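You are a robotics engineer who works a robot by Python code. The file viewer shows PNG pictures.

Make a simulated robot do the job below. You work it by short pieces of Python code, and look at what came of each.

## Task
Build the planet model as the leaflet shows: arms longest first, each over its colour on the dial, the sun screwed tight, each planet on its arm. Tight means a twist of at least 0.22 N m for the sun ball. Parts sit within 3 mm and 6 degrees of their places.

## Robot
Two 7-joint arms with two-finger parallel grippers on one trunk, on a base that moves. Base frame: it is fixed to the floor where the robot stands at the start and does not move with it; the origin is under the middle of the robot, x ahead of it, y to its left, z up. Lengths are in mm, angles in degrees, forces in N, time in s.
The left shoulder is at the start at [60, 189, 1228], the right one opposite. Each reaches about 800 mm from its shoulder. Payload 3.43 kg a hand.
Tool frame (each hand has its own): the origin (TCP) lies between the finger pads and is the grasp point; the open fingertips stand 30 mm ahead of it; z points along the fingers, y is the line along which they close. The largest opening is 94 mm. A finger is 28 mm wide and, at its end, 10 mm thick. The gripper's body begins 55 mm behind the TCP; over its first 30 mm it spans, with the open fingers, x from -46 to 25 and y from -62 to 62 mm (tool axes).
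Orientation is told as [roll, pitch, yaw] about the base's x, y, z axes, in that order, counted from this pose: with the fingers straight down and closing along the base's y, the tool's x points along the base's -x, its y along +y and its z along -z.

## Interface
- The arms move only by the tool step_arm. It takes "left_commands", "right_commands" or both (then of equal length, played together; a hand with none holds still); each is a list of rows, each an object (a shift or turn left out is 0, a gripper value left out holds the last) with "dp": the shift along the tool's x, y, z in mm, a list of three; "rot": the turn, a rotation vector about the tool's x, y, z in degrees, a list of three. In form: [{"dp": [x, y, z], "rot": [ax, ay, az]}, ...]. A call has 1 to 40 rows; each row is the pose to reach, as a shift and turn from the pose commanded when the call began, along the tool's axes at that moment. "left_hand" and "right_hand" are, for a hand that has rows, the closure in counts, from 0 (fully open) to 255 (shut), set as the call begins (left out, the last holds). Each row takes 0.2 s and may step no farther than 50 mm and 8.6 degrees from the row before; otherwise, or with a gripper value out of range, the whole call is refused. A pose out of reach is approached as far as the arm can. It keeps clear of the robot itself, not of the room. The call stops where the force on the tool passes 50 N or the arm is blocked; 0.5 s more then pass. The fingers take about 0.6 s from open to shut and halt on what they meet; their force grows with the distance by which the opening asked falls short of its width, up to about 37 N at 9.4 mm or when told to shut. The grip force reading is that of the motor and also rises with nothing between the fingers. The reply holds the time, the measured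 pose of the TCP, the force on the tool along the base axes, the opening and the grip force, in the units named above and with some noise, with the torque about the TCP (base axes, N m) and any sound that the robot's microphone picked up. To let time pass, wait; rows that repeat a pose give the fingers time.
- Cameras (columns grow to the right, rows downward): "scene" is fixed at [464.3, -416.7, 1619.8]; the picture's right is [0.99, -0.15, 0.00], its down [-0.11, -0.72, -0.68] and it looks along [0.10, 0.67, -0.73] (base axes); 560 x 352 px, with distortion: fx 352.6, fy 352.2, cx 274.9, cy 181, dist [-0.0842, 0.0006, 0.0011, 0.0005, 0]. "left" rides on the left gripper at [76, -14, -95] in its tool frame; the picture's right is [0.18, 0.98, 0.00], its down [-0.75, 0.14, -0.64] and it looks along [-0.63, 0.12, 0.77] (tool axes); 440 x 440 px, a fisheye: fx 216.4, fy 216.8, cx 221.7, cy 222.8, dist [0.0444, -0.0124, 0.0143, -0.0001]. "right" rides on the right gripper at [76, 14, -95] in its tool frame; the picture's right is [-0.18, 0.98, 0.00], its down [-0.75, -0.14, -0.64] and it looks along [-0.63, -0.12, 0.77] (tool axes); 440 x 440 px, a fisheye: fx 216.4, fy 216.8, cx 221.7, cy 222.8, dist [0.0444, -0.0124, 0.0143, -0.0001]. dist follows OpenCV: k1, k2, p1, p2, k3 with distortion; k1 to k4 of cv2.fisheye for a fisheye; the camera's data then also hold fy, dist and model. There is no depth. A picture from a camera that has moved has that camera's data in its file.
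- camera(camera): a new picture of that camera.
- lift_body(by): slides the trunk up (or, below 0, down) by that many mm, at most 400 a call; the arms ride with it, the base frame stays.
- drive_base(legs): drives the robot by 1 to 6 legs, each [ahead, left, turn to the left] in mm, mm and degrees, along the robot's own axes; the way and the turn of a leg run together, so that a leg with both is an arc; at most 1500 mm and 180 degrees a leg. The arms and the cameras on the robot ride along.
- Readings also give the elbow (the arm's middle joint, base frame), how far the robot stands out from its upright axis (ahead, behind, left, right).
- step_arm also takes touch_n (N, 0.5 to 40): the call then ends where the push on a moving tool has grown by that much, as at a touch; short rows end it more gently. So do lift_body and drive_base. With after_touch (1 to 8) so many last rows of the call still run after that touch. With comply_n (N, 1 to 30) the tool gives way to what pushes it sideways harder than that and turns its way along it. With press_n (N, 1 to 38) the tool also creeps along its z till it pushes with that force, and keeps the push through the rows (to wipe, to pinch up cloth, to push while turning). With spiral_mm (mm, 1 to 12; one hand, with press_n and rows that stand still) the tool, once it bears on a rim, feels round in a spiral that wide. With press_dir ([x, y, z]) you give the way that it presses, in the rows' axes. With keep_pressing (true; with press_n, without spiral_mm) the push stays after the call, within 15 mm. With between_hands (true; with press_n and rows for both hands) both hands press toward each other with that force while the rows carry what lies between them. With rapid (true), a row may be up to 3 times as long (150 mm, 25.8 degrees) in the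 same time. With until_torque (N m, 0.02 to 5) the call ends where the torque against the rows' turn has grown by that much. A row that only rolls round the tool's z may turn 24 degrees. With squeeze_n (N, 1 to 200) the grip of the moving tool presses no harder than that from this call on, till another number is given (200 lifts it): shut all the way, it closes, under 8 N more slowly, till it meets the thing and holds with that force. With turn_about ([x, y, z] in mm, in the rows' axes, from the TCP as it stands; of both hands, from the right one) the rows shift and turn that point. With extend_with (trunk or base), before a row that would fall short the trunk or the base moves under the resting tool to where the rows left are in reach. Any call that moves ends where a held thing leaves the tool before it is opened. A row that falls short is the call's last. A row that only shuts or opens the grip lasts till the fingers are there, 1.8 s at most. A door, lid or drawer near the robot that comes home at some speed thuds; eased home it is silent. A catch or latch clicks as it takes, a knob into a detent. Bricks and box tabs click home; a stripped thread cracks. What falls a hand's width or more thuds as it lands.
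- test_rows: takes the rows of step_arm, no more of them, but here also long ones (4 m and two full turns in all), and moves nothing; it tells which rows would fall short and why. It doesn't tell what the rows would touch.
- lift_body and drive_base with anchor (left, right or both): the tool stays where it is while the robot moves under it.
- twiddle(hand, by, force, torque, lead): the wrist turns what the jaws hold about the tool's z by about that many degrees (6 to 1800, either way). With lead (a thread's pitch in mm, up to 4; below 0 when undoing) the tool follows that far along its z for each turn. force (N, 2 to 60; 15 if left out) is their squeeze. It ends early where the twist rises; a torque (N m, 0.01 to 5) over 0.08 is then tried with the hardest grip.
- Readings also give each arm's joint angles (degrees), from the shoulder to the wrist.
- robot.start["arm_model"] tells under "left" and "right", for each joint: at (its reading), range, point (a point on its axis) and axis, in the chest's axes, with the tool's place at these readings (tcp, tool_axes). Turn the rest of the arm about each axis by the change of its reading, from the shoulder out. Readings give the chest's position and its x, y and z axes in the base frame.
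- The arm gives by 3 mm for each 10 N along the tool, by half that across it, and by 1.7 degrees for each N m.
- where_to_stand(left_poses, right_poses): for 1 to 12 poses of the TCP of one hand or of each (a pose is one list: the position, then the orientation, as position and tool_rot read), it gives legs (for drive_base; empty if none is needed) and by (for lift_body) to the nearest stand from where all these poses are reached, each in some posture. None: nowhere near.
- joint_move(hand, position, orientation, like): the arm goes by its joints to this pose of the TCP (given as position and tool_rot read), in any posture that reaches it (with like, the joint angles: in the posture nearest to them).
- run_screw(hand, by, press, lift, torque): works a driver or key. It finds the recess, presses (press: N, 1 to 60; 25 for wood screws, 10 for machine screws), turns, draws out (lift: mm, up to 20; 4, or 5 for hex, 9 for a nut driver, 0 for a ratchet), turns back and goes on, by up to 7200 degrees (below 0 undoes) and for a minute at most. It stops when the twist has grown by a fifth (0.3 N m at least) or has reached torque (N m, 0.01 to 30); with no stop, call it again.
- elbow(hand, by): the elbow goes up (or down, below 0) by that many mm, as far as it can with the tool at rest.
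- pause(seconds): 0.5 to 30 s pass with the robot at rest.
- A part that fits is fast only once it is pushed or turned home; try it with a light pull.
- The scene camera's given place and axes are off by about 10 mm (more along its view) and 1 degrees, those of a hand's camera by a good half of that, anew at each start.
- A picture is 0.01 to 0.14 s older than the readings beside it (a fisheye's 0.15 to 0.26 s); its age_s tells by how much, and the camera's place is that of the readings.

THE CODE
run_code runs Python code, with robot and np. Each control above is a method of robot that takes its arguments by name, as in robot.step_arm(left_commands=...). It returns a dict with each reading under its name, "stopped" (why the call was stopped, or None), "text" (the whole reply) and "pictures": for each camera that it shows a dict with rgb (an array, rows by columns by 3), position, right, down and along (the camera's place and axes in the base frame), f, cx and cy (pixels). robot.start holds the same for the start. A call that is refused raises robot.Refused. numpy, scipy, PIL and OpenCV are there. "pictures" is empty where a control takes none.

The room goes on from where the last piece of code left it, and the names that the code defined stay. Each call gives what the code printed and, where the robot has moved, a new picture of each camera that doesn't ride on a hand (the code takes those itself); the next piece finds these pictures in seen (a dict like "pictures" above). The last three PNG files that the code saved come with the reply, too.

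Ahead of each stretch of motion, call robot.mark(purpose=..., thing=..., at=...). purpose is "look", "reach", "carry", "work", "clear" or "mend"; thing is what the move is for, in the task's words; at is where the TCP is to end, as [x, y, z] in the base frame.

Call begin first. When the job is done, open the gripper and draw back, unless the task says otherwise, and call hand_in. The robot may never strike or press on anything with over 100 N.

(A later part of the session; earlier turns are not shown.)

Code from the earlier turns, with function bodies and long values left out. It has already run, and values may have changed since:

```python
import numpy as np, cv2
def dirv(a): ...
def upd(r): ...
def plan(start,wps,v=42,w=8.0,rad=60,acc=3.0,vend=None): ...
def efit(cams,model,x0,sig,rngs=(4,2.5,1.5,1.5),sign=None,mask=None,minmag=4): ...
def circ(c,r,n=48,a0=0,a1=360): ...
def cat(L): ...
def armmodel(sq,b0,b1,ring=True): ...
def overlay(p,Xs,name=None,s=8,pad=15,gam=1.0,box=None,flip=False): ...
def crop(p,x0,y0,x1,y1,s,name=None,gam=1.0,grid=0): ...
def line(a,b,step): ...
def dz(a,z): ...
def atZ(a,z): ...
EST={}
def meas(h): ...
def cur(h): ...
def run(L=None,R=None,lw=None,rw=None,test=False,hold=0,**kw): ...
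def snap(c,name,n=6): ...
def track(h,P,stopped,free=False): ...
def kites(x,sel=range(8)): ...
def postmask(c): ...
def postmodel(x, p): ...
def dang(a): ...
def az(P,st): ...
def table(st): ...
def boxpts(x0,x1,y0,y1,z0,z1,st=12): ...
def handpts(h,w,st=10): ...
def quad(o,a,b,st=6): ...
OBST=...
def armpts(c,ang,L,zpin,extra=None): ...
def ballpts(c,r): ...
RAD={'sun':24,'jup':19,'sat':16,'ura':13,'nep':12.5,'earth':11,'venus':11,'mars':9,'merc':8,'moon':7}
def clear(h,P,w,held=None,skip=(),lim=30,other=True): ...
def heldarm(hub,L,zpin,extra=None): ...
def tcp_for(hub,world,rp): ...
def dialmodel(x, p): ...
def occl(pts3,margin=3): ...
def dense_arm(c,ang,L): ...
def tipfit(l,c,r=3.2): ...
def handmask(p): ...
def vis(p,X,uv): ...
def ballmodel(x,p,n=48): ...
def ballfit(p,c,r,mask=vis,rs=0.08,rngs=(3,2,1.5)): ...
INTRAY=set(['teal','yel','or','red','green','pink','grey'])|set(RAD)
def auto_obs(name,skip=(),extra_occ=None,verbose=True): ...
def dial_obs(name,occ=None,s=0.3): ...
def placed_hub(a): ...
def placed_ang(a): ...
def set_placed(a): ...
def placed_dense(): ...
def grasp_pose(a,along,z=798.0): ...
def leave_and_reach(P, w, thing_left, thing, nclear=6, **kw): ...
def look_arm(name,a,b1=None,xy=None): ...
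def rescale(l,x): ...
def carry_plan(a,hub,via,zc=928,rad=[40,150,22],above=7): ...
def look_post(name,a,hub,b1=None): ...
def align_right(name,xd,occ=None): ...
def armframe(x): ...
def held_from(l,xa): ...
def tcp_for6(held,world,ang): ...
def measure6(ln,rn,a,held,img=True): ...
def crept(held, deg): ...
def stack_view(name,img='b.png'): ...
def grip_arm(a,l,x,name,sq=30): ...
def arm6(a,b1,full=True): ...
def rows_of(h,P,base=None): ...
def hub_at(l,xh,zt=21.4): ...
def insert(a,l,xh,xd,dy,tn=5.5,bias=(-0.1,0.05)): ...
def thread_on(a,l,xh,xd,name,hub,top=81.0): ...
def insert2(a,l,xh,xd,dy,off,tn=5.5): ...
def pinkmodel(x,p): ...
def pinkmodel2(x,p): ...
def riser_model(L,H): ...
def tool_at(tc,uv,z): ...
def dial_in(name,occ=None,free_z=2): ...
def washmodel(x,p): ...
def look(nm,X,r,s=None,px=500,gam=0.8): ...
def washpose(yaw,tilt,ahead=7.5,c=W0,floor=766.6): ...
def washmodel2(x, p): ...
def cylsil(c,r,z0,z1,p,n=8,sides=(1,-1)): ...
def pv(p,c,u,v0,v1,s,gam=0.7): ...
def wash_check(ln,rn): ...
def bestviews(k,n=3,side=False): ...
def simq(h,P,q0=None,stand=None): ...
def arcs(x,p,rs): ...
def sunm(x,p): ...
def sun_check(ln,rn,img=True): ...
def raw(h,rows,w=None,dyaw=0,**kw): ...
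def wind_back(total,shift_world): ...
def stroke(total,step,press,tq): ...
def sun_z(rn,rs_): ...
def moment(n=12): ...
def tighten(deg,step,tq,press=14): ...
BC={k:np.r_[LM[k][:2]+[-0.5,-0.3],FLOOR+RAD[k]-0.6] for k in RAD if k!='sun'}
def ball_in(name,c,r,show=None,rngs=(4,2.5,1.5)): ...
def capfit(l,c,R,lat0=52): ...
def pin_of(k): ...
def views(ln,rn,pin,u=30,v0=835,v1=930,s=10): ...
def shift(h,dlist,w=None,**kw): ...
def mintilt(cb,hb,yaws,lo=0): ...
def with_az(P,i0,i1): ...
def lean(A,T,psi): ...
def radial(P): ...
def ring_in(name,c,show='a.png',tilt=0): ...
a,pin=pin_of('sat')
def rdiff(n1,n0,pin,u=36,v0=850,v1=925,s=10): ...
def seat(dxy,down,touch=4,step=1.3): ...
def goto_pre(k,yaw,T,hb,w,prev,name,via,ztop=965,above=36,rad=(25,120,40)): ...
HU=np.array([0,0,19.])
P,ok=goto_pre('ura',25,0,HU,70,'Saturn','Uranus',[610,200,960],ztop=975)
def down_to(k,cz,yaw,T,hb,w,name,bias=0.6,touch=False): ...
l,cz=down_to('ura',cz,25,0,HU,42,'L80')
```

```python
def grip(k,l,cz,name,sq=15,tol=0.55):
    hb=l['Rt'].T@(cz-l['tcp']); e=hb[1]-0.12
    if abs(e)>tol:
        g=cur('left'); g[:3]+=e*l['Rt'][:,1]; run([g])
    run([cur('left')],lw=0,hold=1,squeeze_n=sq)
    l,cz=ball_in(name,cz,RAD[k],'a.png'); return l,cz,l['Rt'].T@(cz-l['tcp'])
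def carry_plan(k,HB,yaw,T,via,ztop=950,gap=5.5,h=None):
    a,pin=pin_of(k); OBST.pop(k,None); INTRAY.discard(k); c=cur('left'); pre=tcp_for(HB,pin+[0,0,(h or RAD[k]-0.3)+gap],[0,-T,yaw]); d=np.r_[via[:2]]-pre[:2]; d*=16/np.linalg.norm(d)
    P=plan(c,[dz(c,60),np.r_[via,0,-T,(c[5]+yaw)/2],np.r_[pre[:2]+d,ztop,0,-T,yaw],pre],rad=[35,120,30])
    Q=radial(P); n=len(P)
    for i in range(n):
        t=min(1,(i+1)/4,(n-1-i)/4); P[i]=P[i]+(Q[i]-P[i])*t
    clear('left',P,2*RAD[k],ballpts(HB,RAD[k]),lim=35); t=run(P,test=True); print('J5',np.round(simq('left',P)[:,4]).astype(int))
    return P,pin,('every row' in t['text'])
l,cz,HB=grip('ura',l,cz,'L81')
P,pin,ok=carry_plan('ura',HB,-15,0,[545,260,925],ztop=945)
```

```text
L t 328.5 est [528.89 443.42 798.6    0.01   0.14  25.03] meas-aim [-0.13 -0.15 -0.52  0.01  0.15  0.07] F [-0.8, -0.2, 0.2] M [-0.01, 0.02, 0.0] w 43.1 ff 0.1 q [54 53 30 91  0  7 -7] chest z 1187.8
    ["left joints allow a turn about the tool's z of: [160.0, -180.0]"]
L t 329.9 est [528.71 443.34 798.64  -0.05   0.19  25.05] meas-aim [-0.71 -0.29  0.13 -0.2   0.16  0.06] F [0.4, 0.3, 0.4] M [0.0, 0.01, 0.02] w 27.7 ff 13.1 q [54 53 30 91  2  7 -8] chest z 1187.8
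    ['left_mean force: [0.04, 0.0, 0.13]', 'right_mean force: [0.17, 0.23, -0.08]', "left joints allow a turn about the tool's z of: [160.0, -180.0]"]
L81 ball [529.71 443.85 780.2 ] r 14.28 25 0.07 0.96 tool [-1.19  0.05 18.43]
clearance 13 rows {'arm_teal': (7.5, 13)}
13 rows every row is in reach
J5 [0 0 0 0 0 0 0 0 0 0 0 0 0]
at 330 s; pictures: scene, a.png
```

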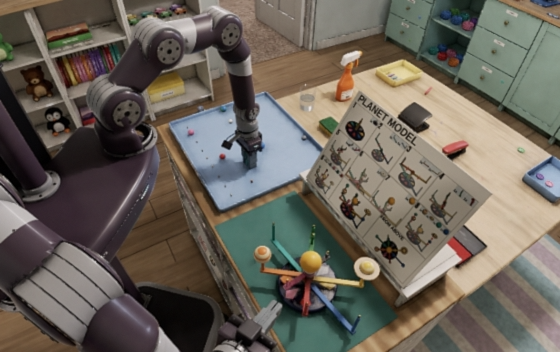

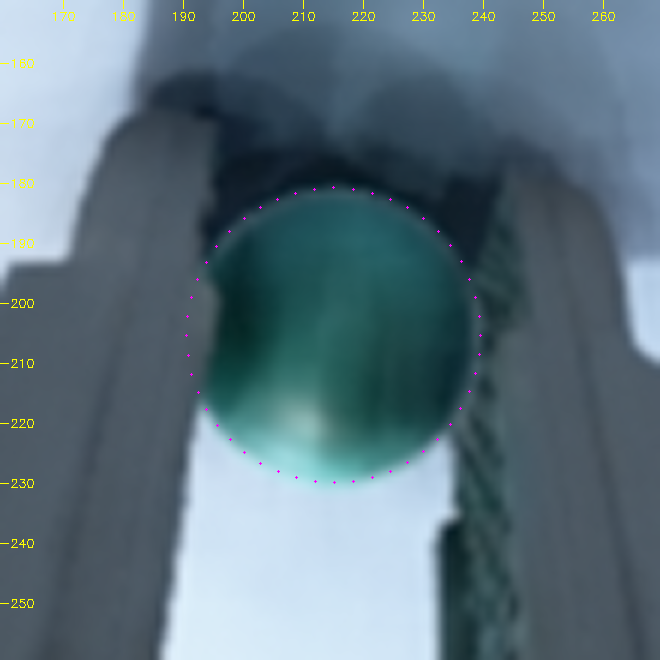

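```python
P,pin,ok=carry_plan('ura',HB,35,0,[545,260,925],ztop=945,gap=6)
if ok:
    robot.mark(purpose='carry',thing='Uranus',at=[float(v) for v in P[-1][:3]-[0,0,14]])
    run(P,hold=2)
    l,r,eL,eR=views('L82','R65',pin,30,785,925,8); print(eL,eR); crop(l,0,0,440,440,2,'b.png',0.8);
```

```text
clearance 13 rows {'arm_teal': (7.9, 13)}
13 rows every row is in reach
J5 [0 0 0 0 0 0 0 0 0 0 0 0 0]
L t 333.8 est [553.08 102.34 915.83   0.     0.03  34.92] meas-aim [-1.71  0.46 -0.59  0.    0.06 -0.13] F [-0.4, -0.2, 0.4] M [0.03, 0.02, -0.02] w 27.7 ff 13.4 q [ -3  34  26 102   0  18  60] chest z 1187.1
    ['left_mean force: [-0.07, -0.3, -0.2]', 'right_mean force: [-0.05, 0.23, 0.15]', "left joints allow a turn about the tool's z of: [230.0, -110.0]"]
dial R [623.73 -26.92 784.19 -62.28] 81 0.09
[ 0.67 -0.74  0.  ] [ 0.93 -0.37  0.  ]
at 334 s; pictures: scene, a.png, b.png
```

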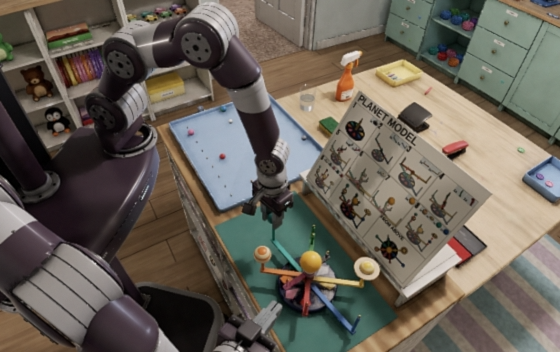

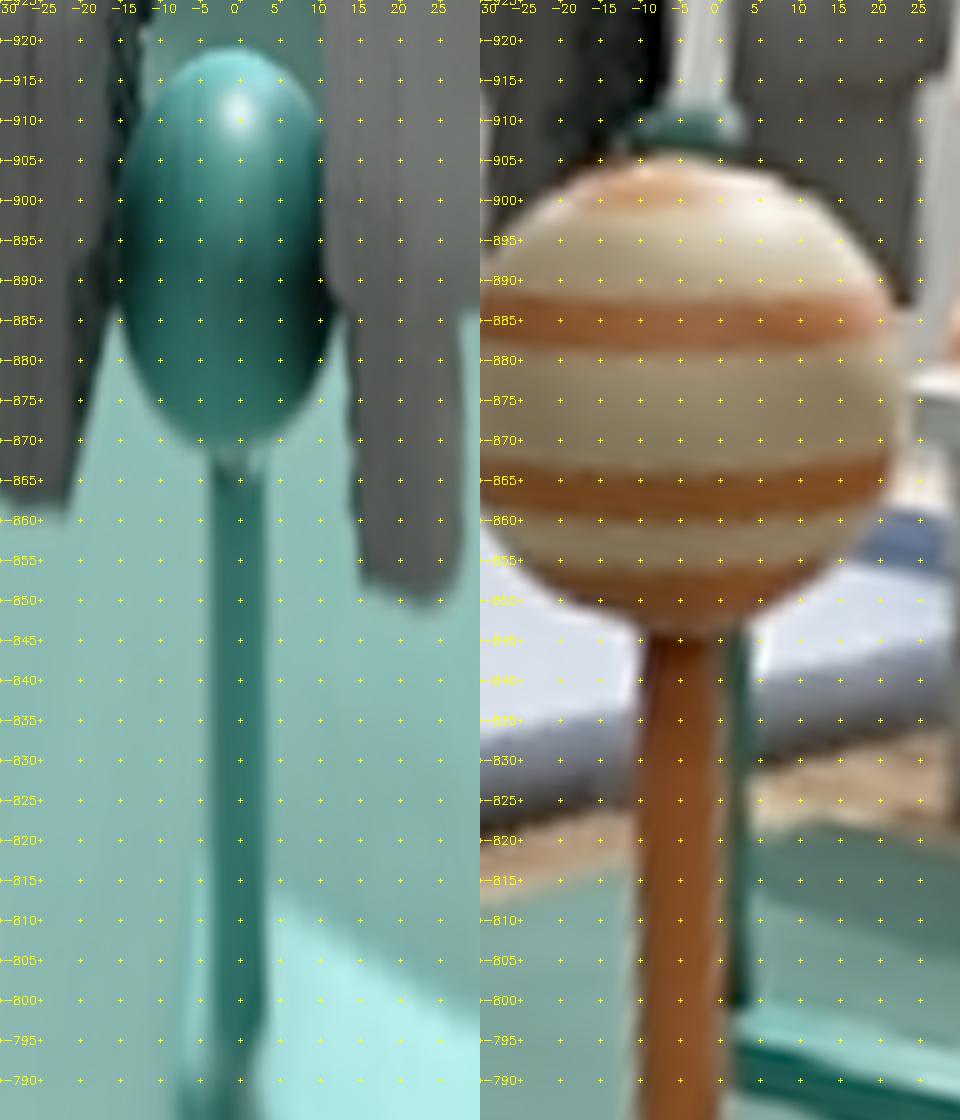

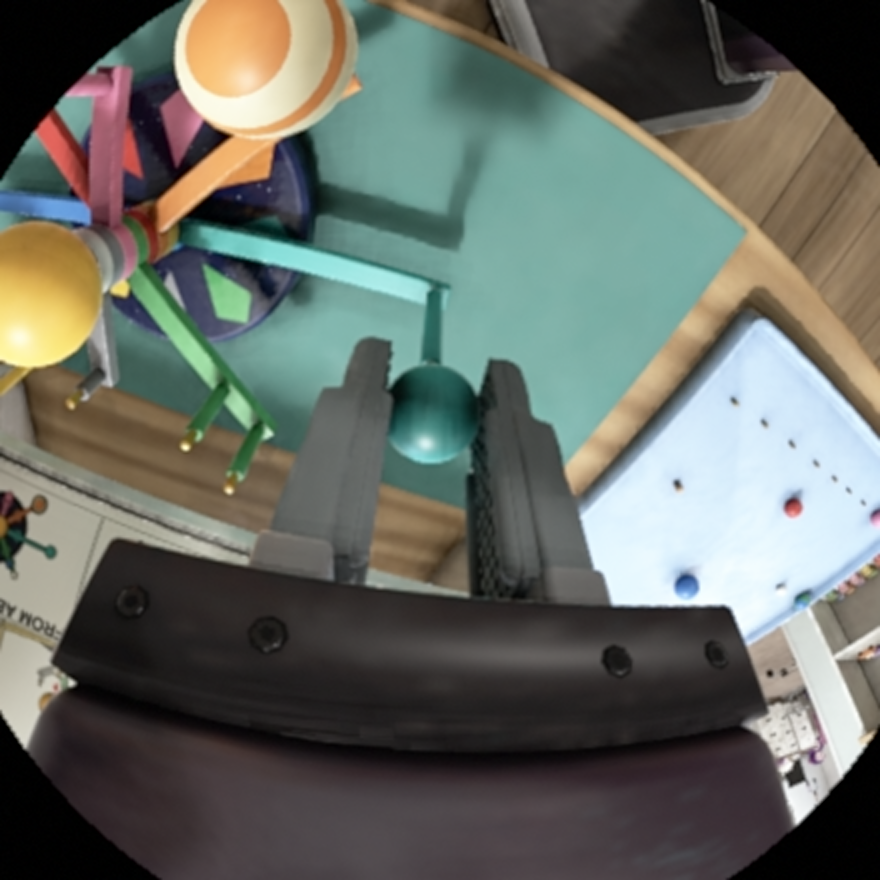

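```python
def pinfit(l,pin,zlo=835,zhi=860,show=False):
    v=l['position']-pin; a=np.degrees(np.arctan2(v[1],v[0]))
    def m(x,p): return cat([cylsil(x[:2],x[2],zlo,zhi,p,10),circ(np.r_[x[:2],869.5],3.55,7,a-45,a+45)])
    x,inf=efit(l,m,np.r_[pin[:2],3.6],[2.5,2.5,0.3],rngs=(3,2,1.5),mask=vis,minmag=3); return x,inf,m
def offs(l,pin,HB,R,**kw):
    x,inf,m=pinfit(l,pin,**kw); c0=l['tcp']+l['Rt']@HB; cc,rad,i2=ballfit(l,c0,R,rngs=(2,1.5)); 
    print('pin',x,inf['n'],inf['mad'],'| ball',c0,'moved in hand',l['Rt'].T@(cc-c0),round(rad,2),'| ball-pin',c0[:2]-x[:2]); overlay(l,m(x,l)[0],'b.png',12,14,0.8); return c0[:2]-x[:2]
offs(l,pin,HB,14.3)
c=cur('left'); run([c+[1.85,0.35,-2.8,0,0,0]],hold=2)
l,r,eL,eR=views('L83','R66',pin,24,835,925,12); offs(l,pin,HB,14.3,zhi=857)
```

```text
pin [556.51 104.03   3.6 ] 26 0.07 | ball [554.02 103.06 897.4 ] moved in hand [-0.6   0.11 -0.44] 14.39 | ball-pin [-2.49 -0.97]
L t 334.6 est [554.68 102.62 913.28   0.01   0.01  34.91] meas-aim [-0.55 -0.16  0.52  0.04 -0.06 -0.06] F [0.1, -0.6, 0.3] M [-0.02, -0.06, -0.01] w 27.7 ff 13.3 q [ -3  34  26 102   0  18  60] chest z 1187.1
    ['left_mean force: [0.3, -0.48, -0.33]', 'right_mean force: [0.04, -0.25, -0.1]', "left joints allow a turn about the tool's z of: [230.0, -110.0]"]
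dial R [623.55 -26.86 784.27 -62.3 ] 81 0.1
pin [556.71 103.86   3.64] 26 0.07 | ball [555.62 103.34 894.84] moved in hand [-0.59  0.12 -0.43] 14.4 | ball-pin [-1.1  -0.52]
at 335 s; pictures: scene, a.png, b.png
```

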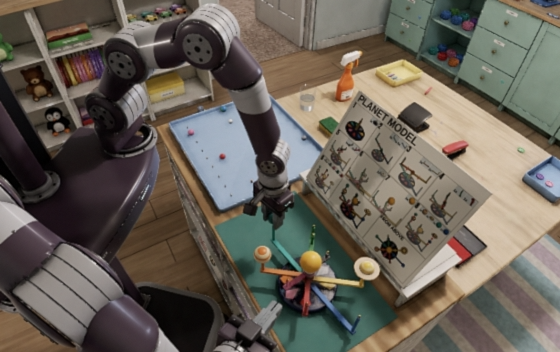

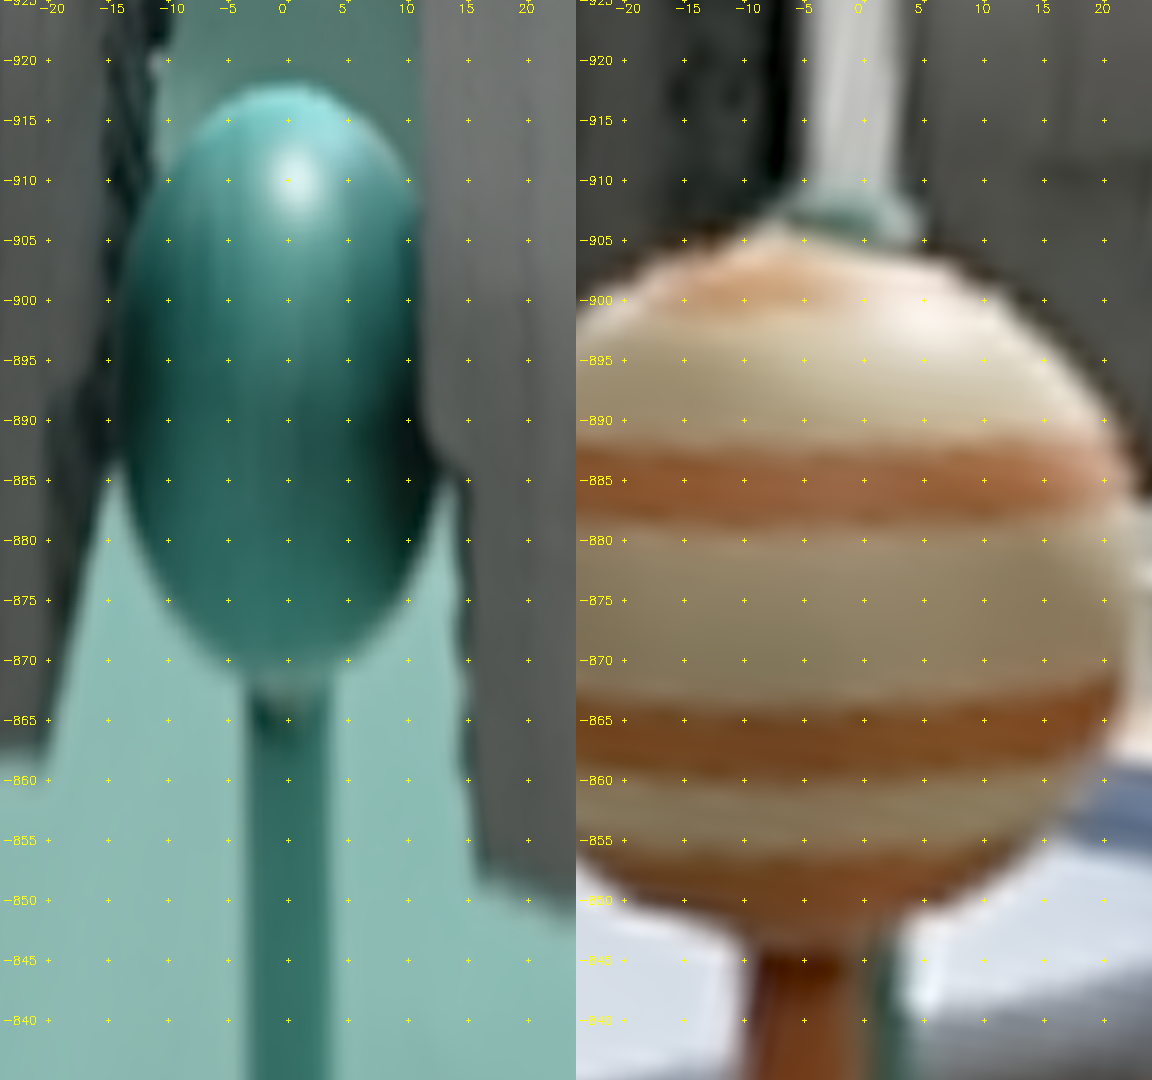

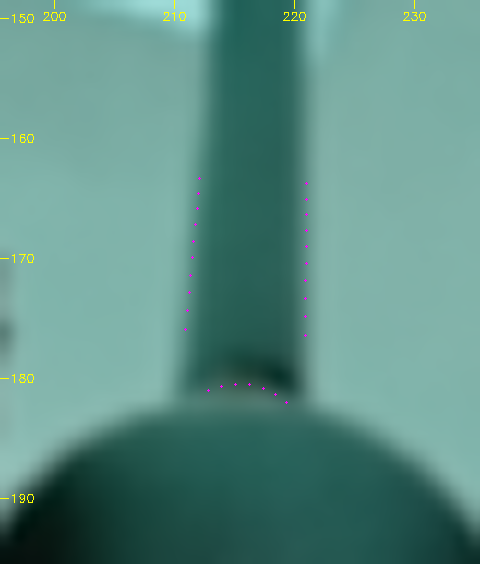

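```python
r=seat((0.5,0.15),14.5)
l,r,eL,eR=views('L84','R67',pin,24,835,925,10)
```

```text
L t 337.5 est [555.09 102.34 901.85   0.02   0.05  34.88] meas-aim [ 0.96 -0.86  3.06  0.01  0.09 -0.06] F [-1.2, -0.3, -0.3] M [-0.04, 0.08, -0.03] w 27.7 ff 13.6 q [ -3  36  27 100   0  16  60] chest z 1187.1
    ["left joints allow a turn about the tool's z of: [230.0, -110.0]", "stopped in row 12 (left hand): the force on the tool changed by as much as was asked; the commanded pose now lies on the row's line, as far along as the tool got"]
went down 11.4
dial R [623.44 -26.93 784.36 -62.34] 81 0.1
at 338 s; pictures: scene, a.png
```

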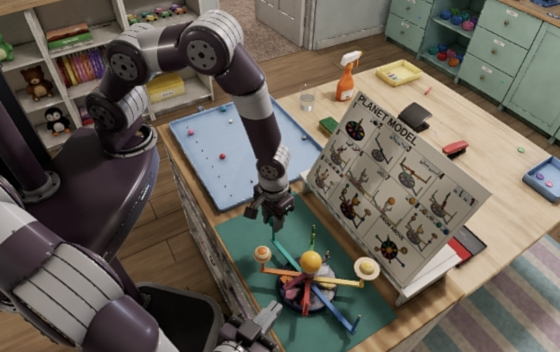

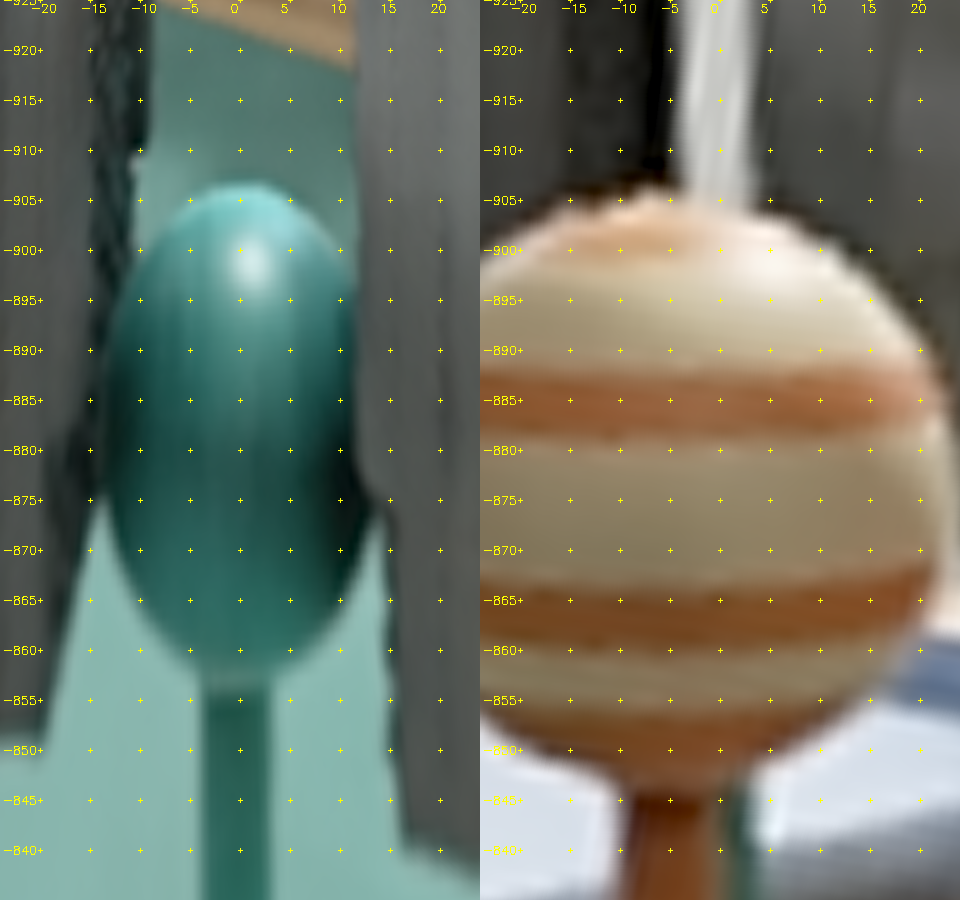

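```python
OBST['ura']=ballpts(pin+[0,0,5.5],14.3)
HN=np.array([2,0,20.5])
P,ok=goto_pre('nep',37,17,HN,44,'Uranus','Neptune',[560,300,925],ztop=950)
if ok:
    leave_and_reach(P,44,'Uranus','Neptune',hold=1)
    l,cz=ball_in('L85',BC['nep'],RAD['nep'],'a.png',rngs=(5,3,1.5))
```

```text
clearance 15 rows {'arm_teal': (19.3, 1), 'nep': (18.4, 15), 'ura': (8.0, 1)}
15 rows every row is in reach
J5 [ 0  0  0  0  1  1  2  4  4  4  4 -7 -9 -9 -9]
L t 338.3 est [555.29 102.16 901.72   0.04   0.07  34.88] meas-aim [ 0.77 -0.66 -0.48  0.06  0.06 -0.  ] F [0.0, -0.5, 0.2] M [-0.03, -0.03, 0.01] w 44.3 ff 0.1 q [ -3  36  27 100   0  16  60] chest z 1187.1
    ['left_mean force: [-0.82, -0.08, 0.03]', 'right_mean force: [0.3, 0.14, 0.23]', "left joints allow a turn about the tool's z of: [230.0, -110.0]"]
L t 342.3 est [574.75 516.26 837.48  -0.03 -17.09  37.02] meas-aim [ 1.22 -1.05  1.13 -0.04 -0.14  0.03] F [0.6, 0.5, -0.1] M [-0.02, -0.01, -0.01] w 44.3 ff 0.0 q [59 44 39 83  0 -3  0] chest z 1189.0
    ["left joints allow a turn about the tool's z of: [330.0, -330.0]"]
L85 ball [578.43 519.37 780.3 ] r 14.79 46 0.17 0.98 tool [12.2   0.29 56.07]
at 342 s; pictures: scene, a.png
```

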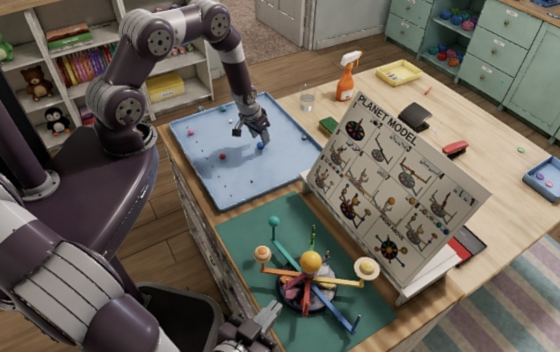

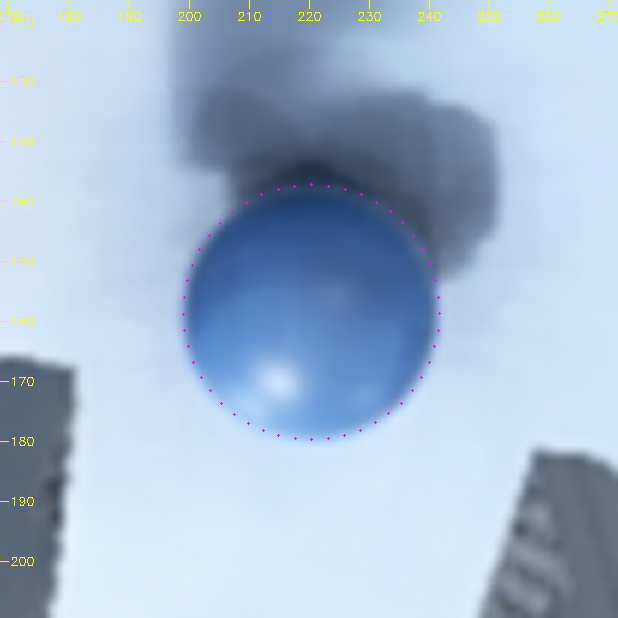

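```python
l,cz=down_to('nep',cz,37,17,HN,None,'L86',bias=0.2)
hb=l['Rt'].T@(cz-l['tcp'])
if abs(hb[1])<2.5 and abs(hb[0]-2)<4:
    l,cz,HB=grip('nep',l,cz,'L87')
    P,pin,ok=carry_plan('nep',HB,-30,17,[650,170,972],ztop=972,gap=6); print(np.round(P))
```

```text
L t 343.8 est [573.72 517.02 799.53  -0.02 -17.02  37.03] meas-aim [-2.71 -0.1  -1.95 -0.07 -0.08  0.09] F [0.5, -0.5, -0.3] M [-0.04, -0.02, 0.02] w 44.3 ff 0.0 q [60 51 39 78  0 -5  0] chest z 1189.0
    ['left_mean force: [0.54, -0.09, 0.0]', 'right_mean force: [0.16, -0.05, -0.08]', "left joints allow a turn about the tool's z of: [330.0, -330.0]"]
L86 ball [578.34 520.33 780.3 ] r 14.74 47 0.18 0.96 tool [ 0.2  -0.13 20.05]
L t 345.2 est [573.34 517.22 799.25  -0.07 -17.04  37.06] meas-aim [-1.14  0.6  -0.86 -0.17 -0.07  0.12] F [-0.2, -1.2, 0.8] M [0.02, -0.01, -0.01] w 28.2 ff 12.6 q [60 51 39 78 -3 -5  3] chest z 1189.0
    ['left_mean force: [-0.18, -0.01, 0.06]', 'right_mean force: [0.11, -0.03, -0.17]', "left joints allow a turn about the tool's z of: [330.0, -330.0]"]
L87 ball [577.33 520.21 780.3 ] r 14.83 26 0.12 0.96 tool [ 0.79  0.01 19.58]
clearance 23 rows {'arm_blue': (8.0, 23)}
23 rows every row is in reach
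J5 [ 0  0  2  1  1  1  1  1  0  0  0  0  0  0  0  0  0  0  0 -1 -3 -4 -5]
[[ 573.  517.  806.   -0.  -17.   37.]
 [ 573.  517.  826.   -0.  -17.   37.]
 [ 576.  506.  857.   -0.  -17.   36.]
 [ 583.  472.  874.   -0.  -17.   33.]
 [ 592.  435.  886.   -1.  -17.   29.]
 [ 600.  397.  898.   -1.  -17.   26.]
 [ 608.  360.  910.   -2.  -17.   22.]
 [ 616.  323.  922.   -3.  -17.   19.]
 [ 624.  286.  934.   -3.  -17.   15.]
 [ 633.  248.  946.   -4.  -17.   12.]
 [ 640.  210.  955.   -4.  -17.    8.]
 [ 647.  171.  962.   -5.  -16.    4.]
 [ 654.  132.  968.   -5.  -16.    0.]
 [ 660.   93.  971.   -5.  -16.   -4.]
 [ 665.   53.  972.   -5.  -16.   -8.]
 [ 671.   13.  972.   -5.  -16.  -12.]
 [ 676.  -26.  972.   -5.  -16.  -16.]
 [ 681.  -66.  972.   -4.  -16.  -20.]
 [ 686. -106.  972.   -4.  -17.  -24.]
 [ 692. -145.  968.   -3.  -17.  -28.]
 [ 694. -164.  943.   -2.  -17.  -30.]
 [ 695. -170.  923.   -1.  -17.  -30.]
 [ 695. -172.  917.    0.  -17.  -30.]]
at 345 s; pictures: scene, a.png
```

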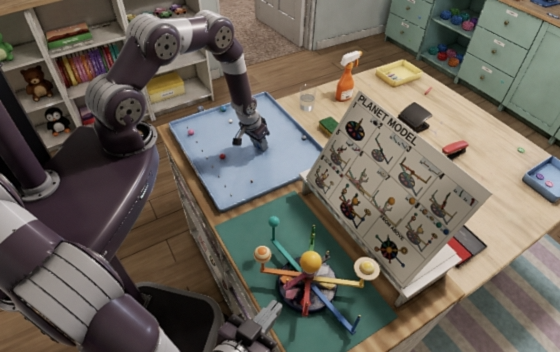

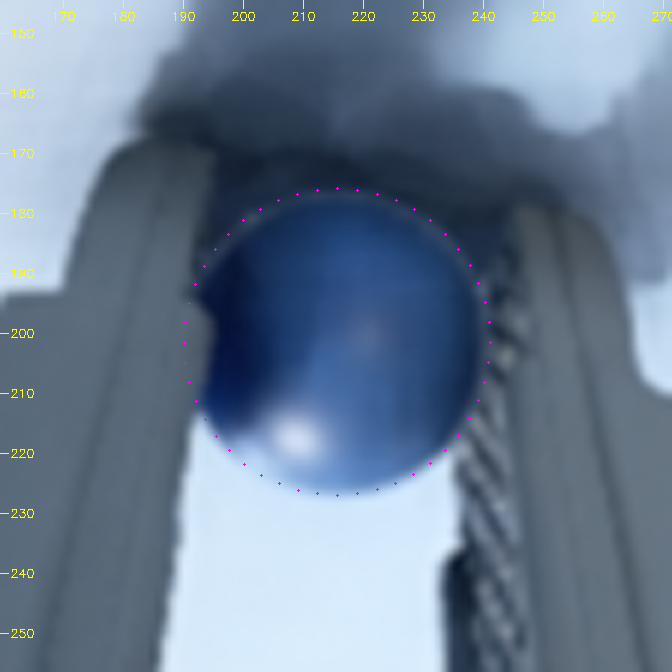

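```python
robot.mark(purpose='carry',thing='Neptune',at=[float(v) for v in P[-1][:3]-[0,0,14]])
run(P,hold=2)
l,r,eL,eR=views('L88','R68',pin,26,835,925,11); print(eL,eR); offs(l,pin,HB,14.7)
```

```text
L t 350.9 est [ 694.61 -171.63  917.08    0.    -16.95  -30.12] meas-aim [-0.63 -0.04  0.13  0.    0.08 -0.2 ] F [0.7, 0.0, 0.6] M [-0.02, -0.01, 0.01] w 28.2 ff 12.3 q [-21  78   4  34  -5  46  17] chest z 1190.1
    ['left_mean force: [0.18, -0.1, -0.1]', 'right_mean force: [-0.04, 0.19, -0.1]', "left joints allow a turn about the tool's z of: [190.0, -150.0]"]
dial R [623.92 -26.32 784.07 -62.32] 81 0.08
[-0.41 -0.91  0.  ] [ 0.23 -0.97  0.  ]
pin [ 700.73 -172.62    3.58] 27 0.07 | ball [ 698.91 -174.11  898.12] moved in hand [-0.04  0.13 -0.04] 14.4 | ball-pin [-1.83 -1.48]
at 351 s; pictures: scene, a.png, b.png
```

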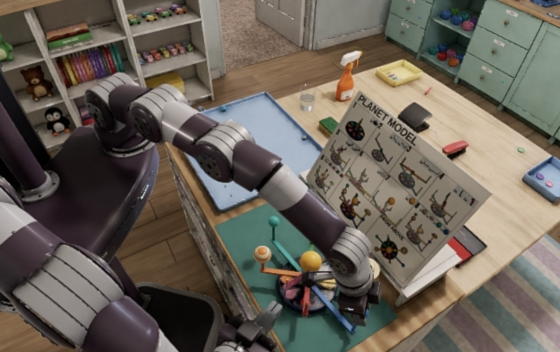

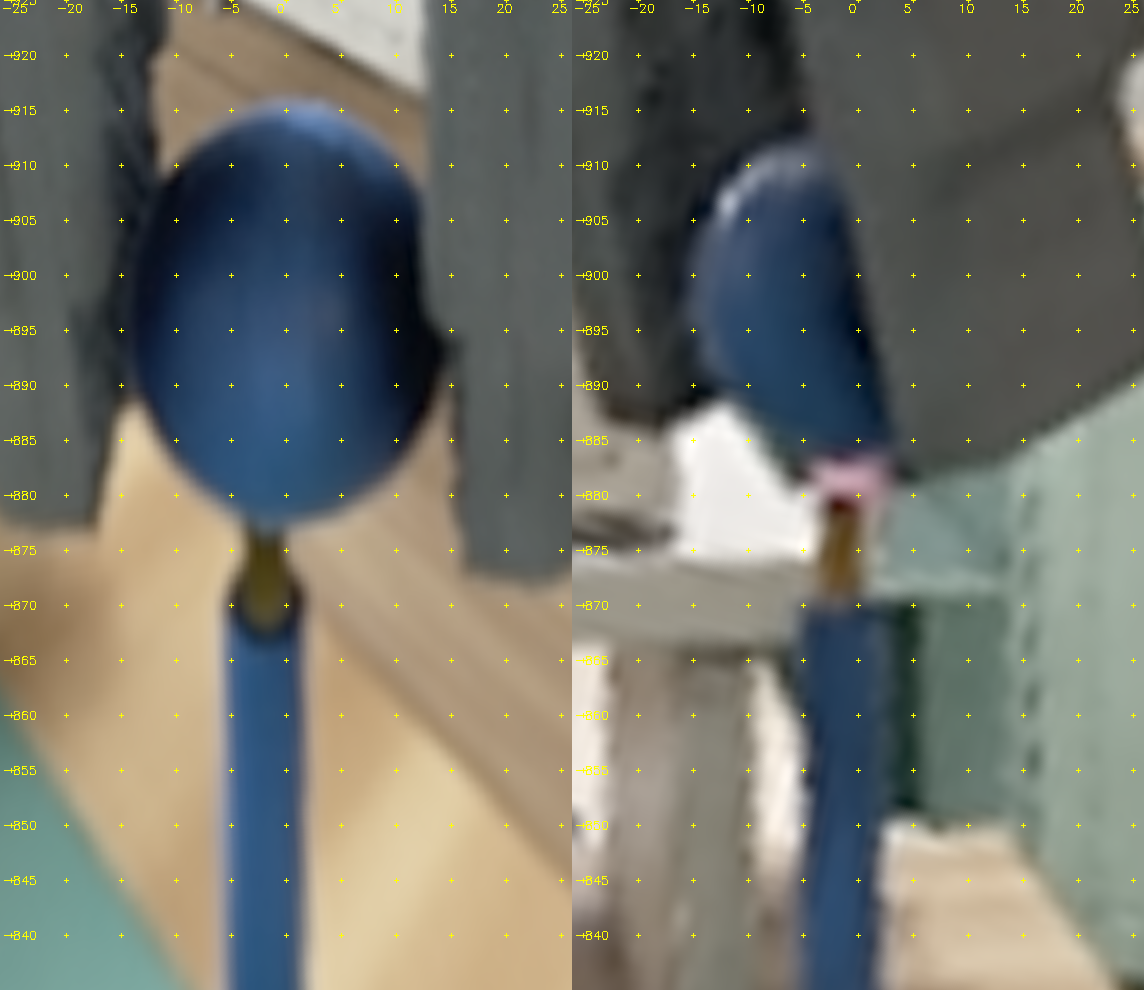

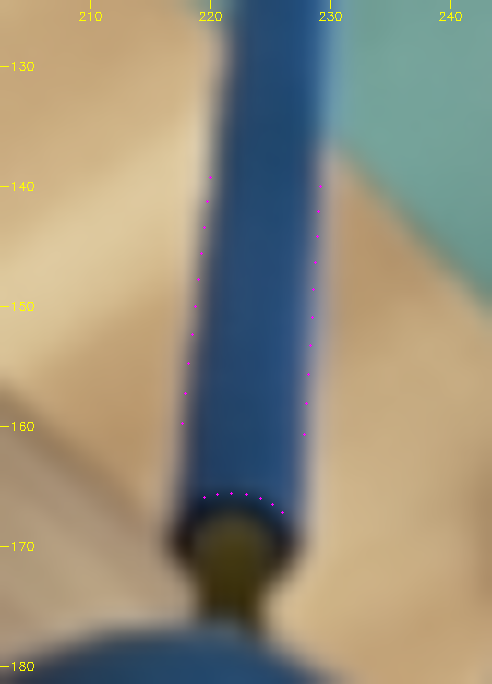

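```python
c=cur('left'); run([c+[1.85,1.4,-2.5,0,0,0]],hold=2)
l,r,eL,eR=views('L89','R69',pin,26,850,920,13); offs(l,pin,HB,14.5)
```

```text
L t 351.6 est [ 696.76 -169.69  914.15   -0.    -16.93  -30.13] meas-aim [ 0.61  1.1  -0.87 -0.01  0.08 -0.03] F [0.1, -0.1, -1.4] M [0.03, 0.01, 0.0] w 28.2 ff 12.5 q [-21  79   4  34  -5  46  16] chest z 1190.1
    ['left_mean force: [0.13, -0.4, -0.15]', 'right_mean force: [-0.21, 0.29, 0.42]', "left joints allow a turn about the tool's z of: [190.0, -150.0]"]
dial R [623.83 -26.3  784.14 -62.3 ] 81 0.1
pin [ 700.43 -174.47    3.6 ] 26 0.08 | ball [ 701.05 -172.17  895.19] moved in hand [-0.04  0.08 -0.03] 14.38 | ball-pin [0.62 2.3 ]
at 352 s; pictures: scene, a.png, b.png
```

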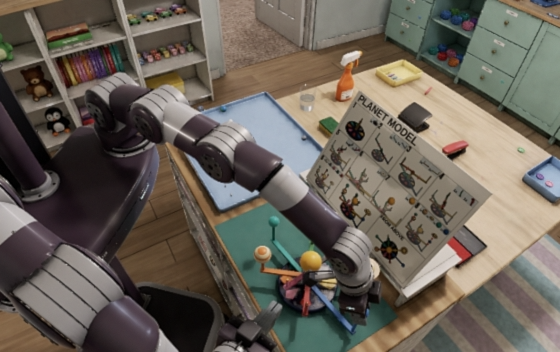

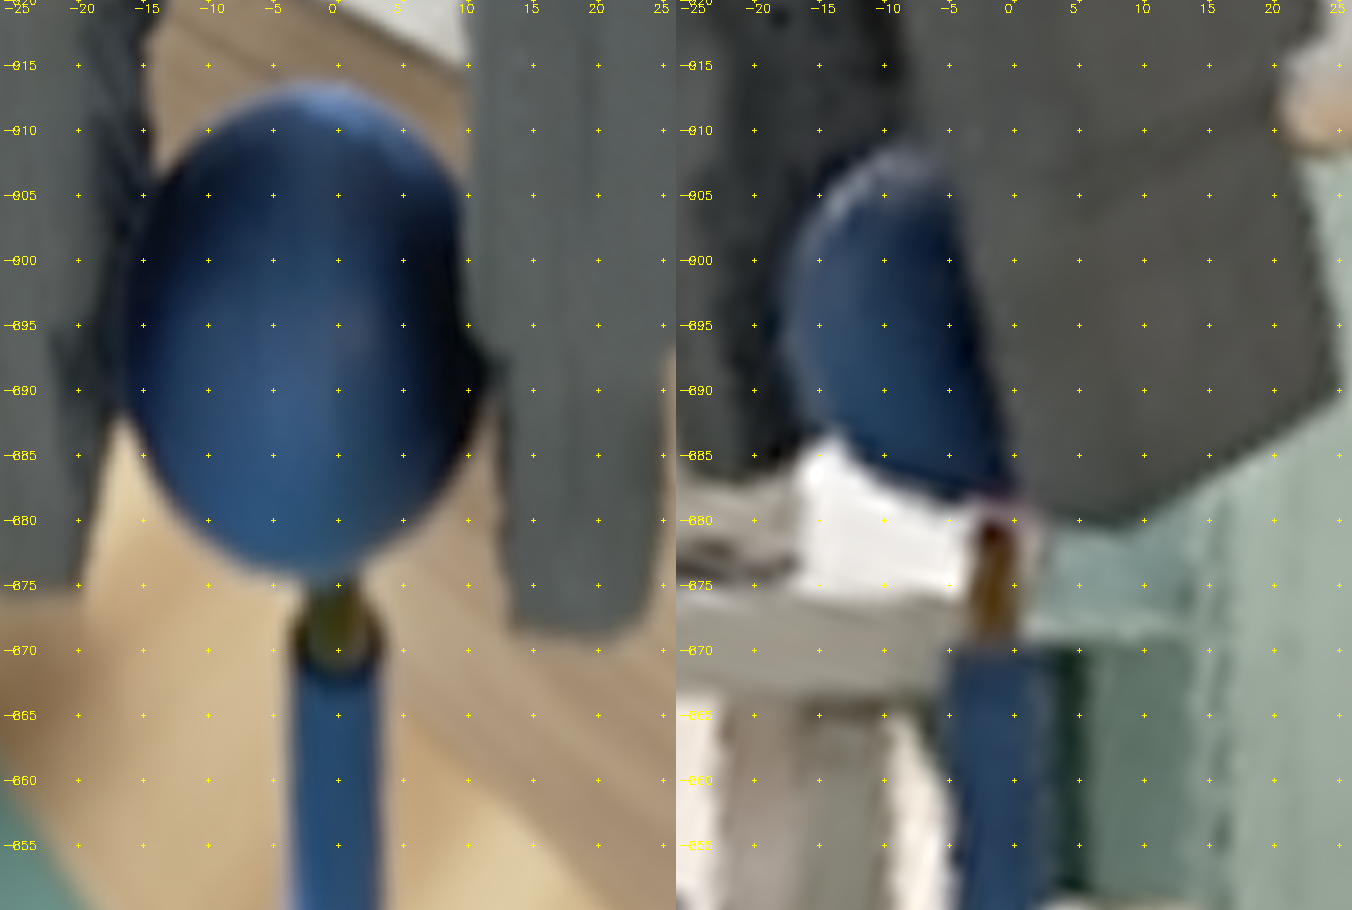

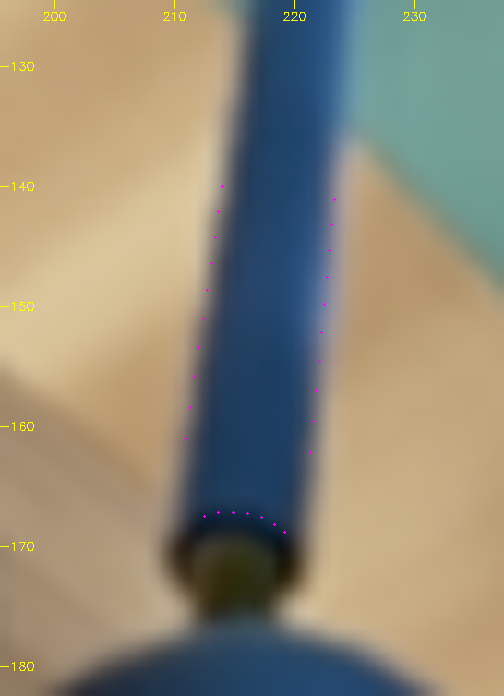

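```python
upd(robot.pause(seconds=0.5)); print(meas('left')-EST['left'])
l,r,eL,eR=views('L90','R70',pin,26,850,920,13); offs(l,pin,HB,14.5)
```

```text
[ 0.27  0.46 -0.44 -0.01  0.05 -0.02]
dial R [623.99 -26.23 784.02 -62.25] 81 0.09
pin [ 700.08 -174.2     3.55] 26 0.09 | ball [ 701.05 -172.17  895.19] moved in hand [-0.05  0.09 -0.04] 14.38 | ball-pin [0.97 2.03]
at 352 s; pictures: scene, a.png, b.png
```

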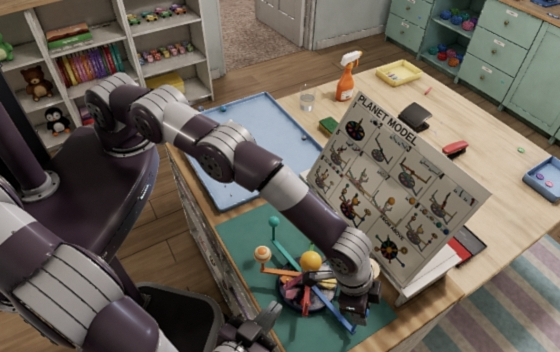

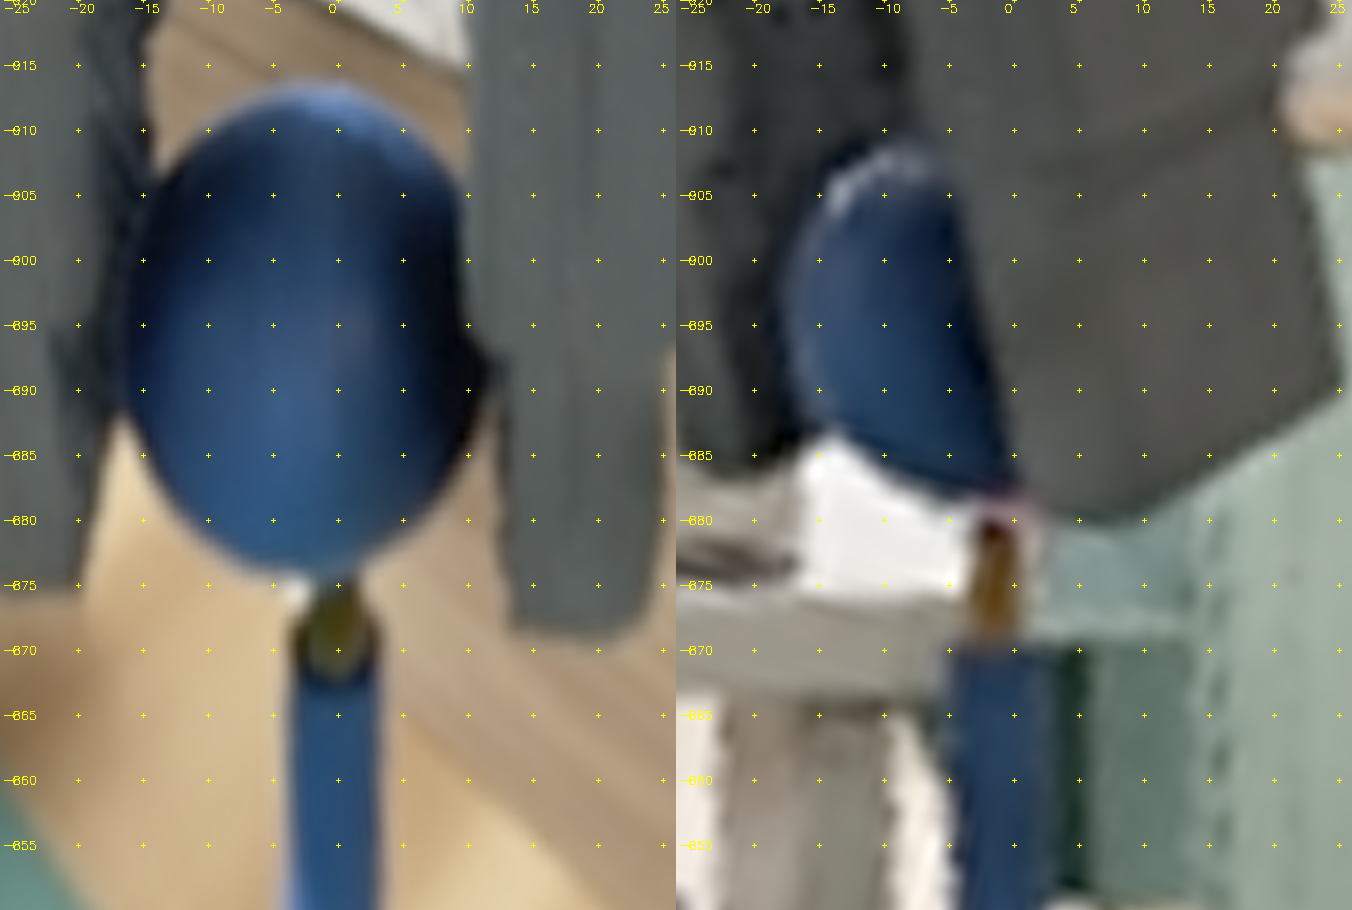

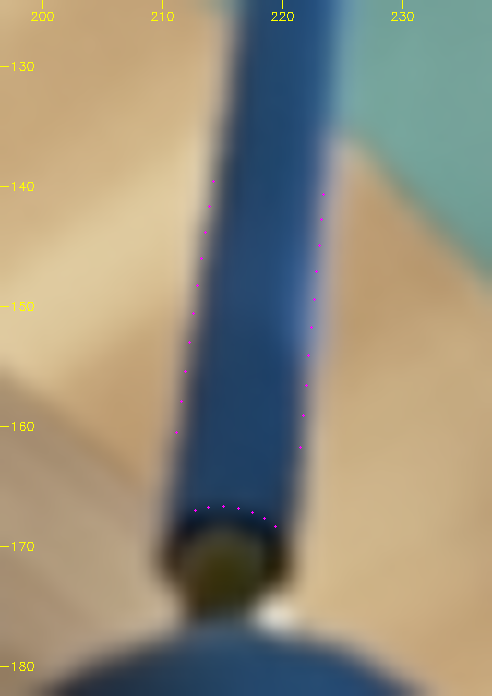

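```python
def nudge(dxy,dz_=0,n=None):
    c=cur('left'); d=np.array([dxy[0],dxy[1],dz_,0,0,0.]); n=n or max(2,int(np.ceil(np.hypot(*dxy)/0.6))+1)
    t=np.arange(1,n+1)/n; t=t*t*(3-2*t); return run([c+d*s for s in t],hold=2)
nudge((-0.9,-2.0))
l,r,eL,eR=views('L91','R71',pin,26,850,920,13); offs(l,pin,HB,14.5)
```

```text
L t 353.6 est [ 696.17 -171.8   914.39   -0.01  -16.9   -30.14] meas-aim [ 0.92 -0.34  0.71 -0.01  0.08 -0.05] F [-0.4, 0.1, -0.1] M [-0.01, 0.01, 0.01] w 28.2 ff 12.2 q [-21  80   3  33  -5  47  16] chest z 1190.1
    ['left_mean force: [-0.22, -0.35, -0.14]', 'right_mean force: [-0.52, 0.21, -0.03]', "left joints allow a turn about the tool's z of: [190.0, -150.0]"]
dial R [623.98 -26.22 784.02 -62.25] 81 0.1
pin [ 699.75 -174.48    3.58] 26 0.09 | ball [ 700.44 -174.28  895.43] moved in hand [-0.01  0.1  -0.02] 14.38 | ball-pin [0.7 0.2]
at 354 s; pictures: scene, a.png, b.png
```

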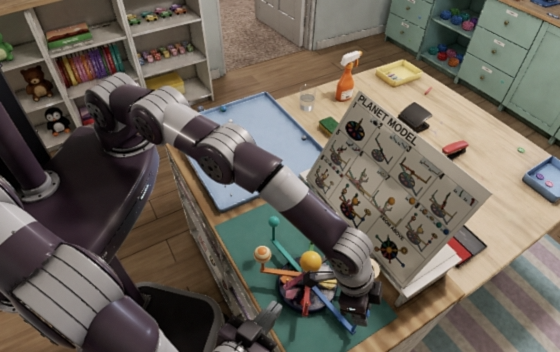

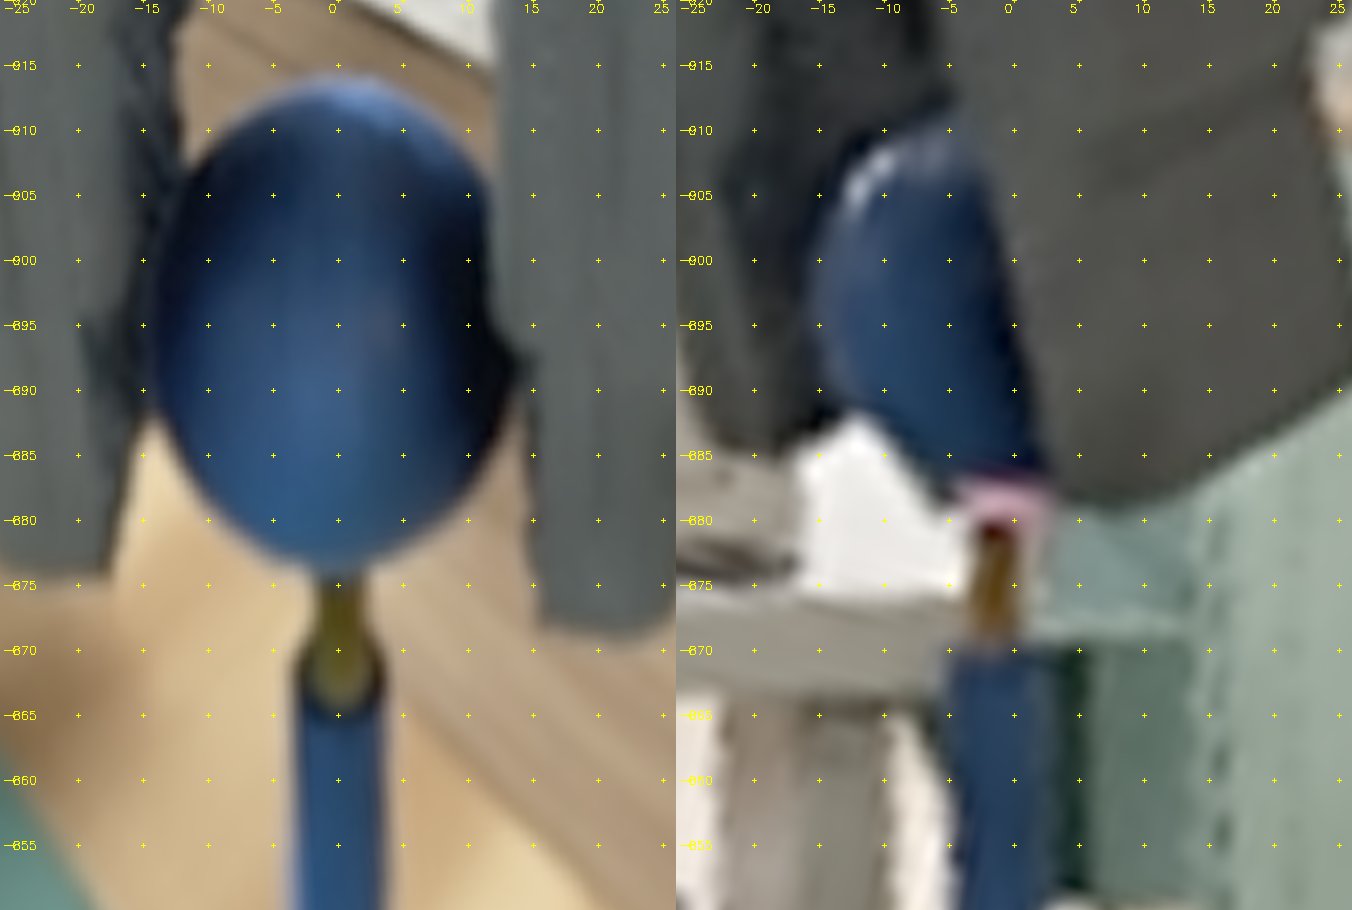

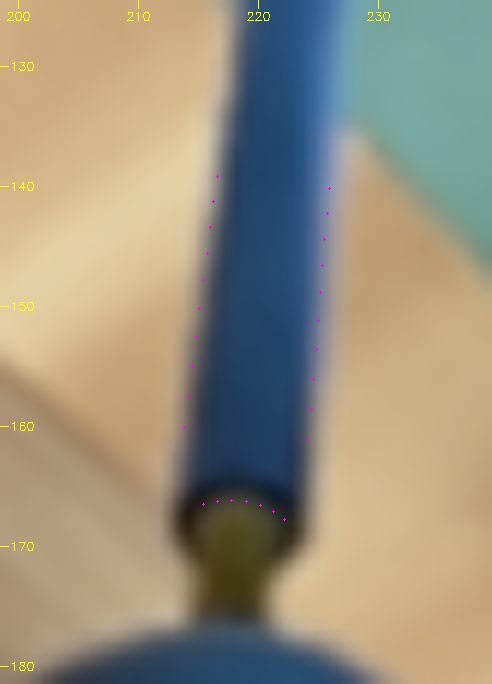

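```python
r=seat((-0.6,-0.15),16,touch=3.5)
l,r,eL,eR=views('L92','R72',pin,26,850,920,13)
```

```text
L t 355.4 est [ 695.85 -171.82  910.94   -0.03  -16.87  -30.16] meas-aim [ 0.09  0.25 12.57 -0.05  0.09 -0.06] F [-0.8, -0.4, -0.8] M [-0.02, 0.04, -0.01] w 28.2 ff 12.7 q [-21  80   4  33  -5  47  16] chest z 1190.1
    ["left joints allow a turn about the tool's z of: [190.0, -150.0]", "stopped in row 6 (left hand): the force on the tool changed by as much as was asked; the commanded pose now lies on the row's line, as far along as the tool got"]
went down 3.4
dial R [623.81 -26.07 784.2  -62.29] 81 0.1
at 355 s; pictures: scene, a.png
```

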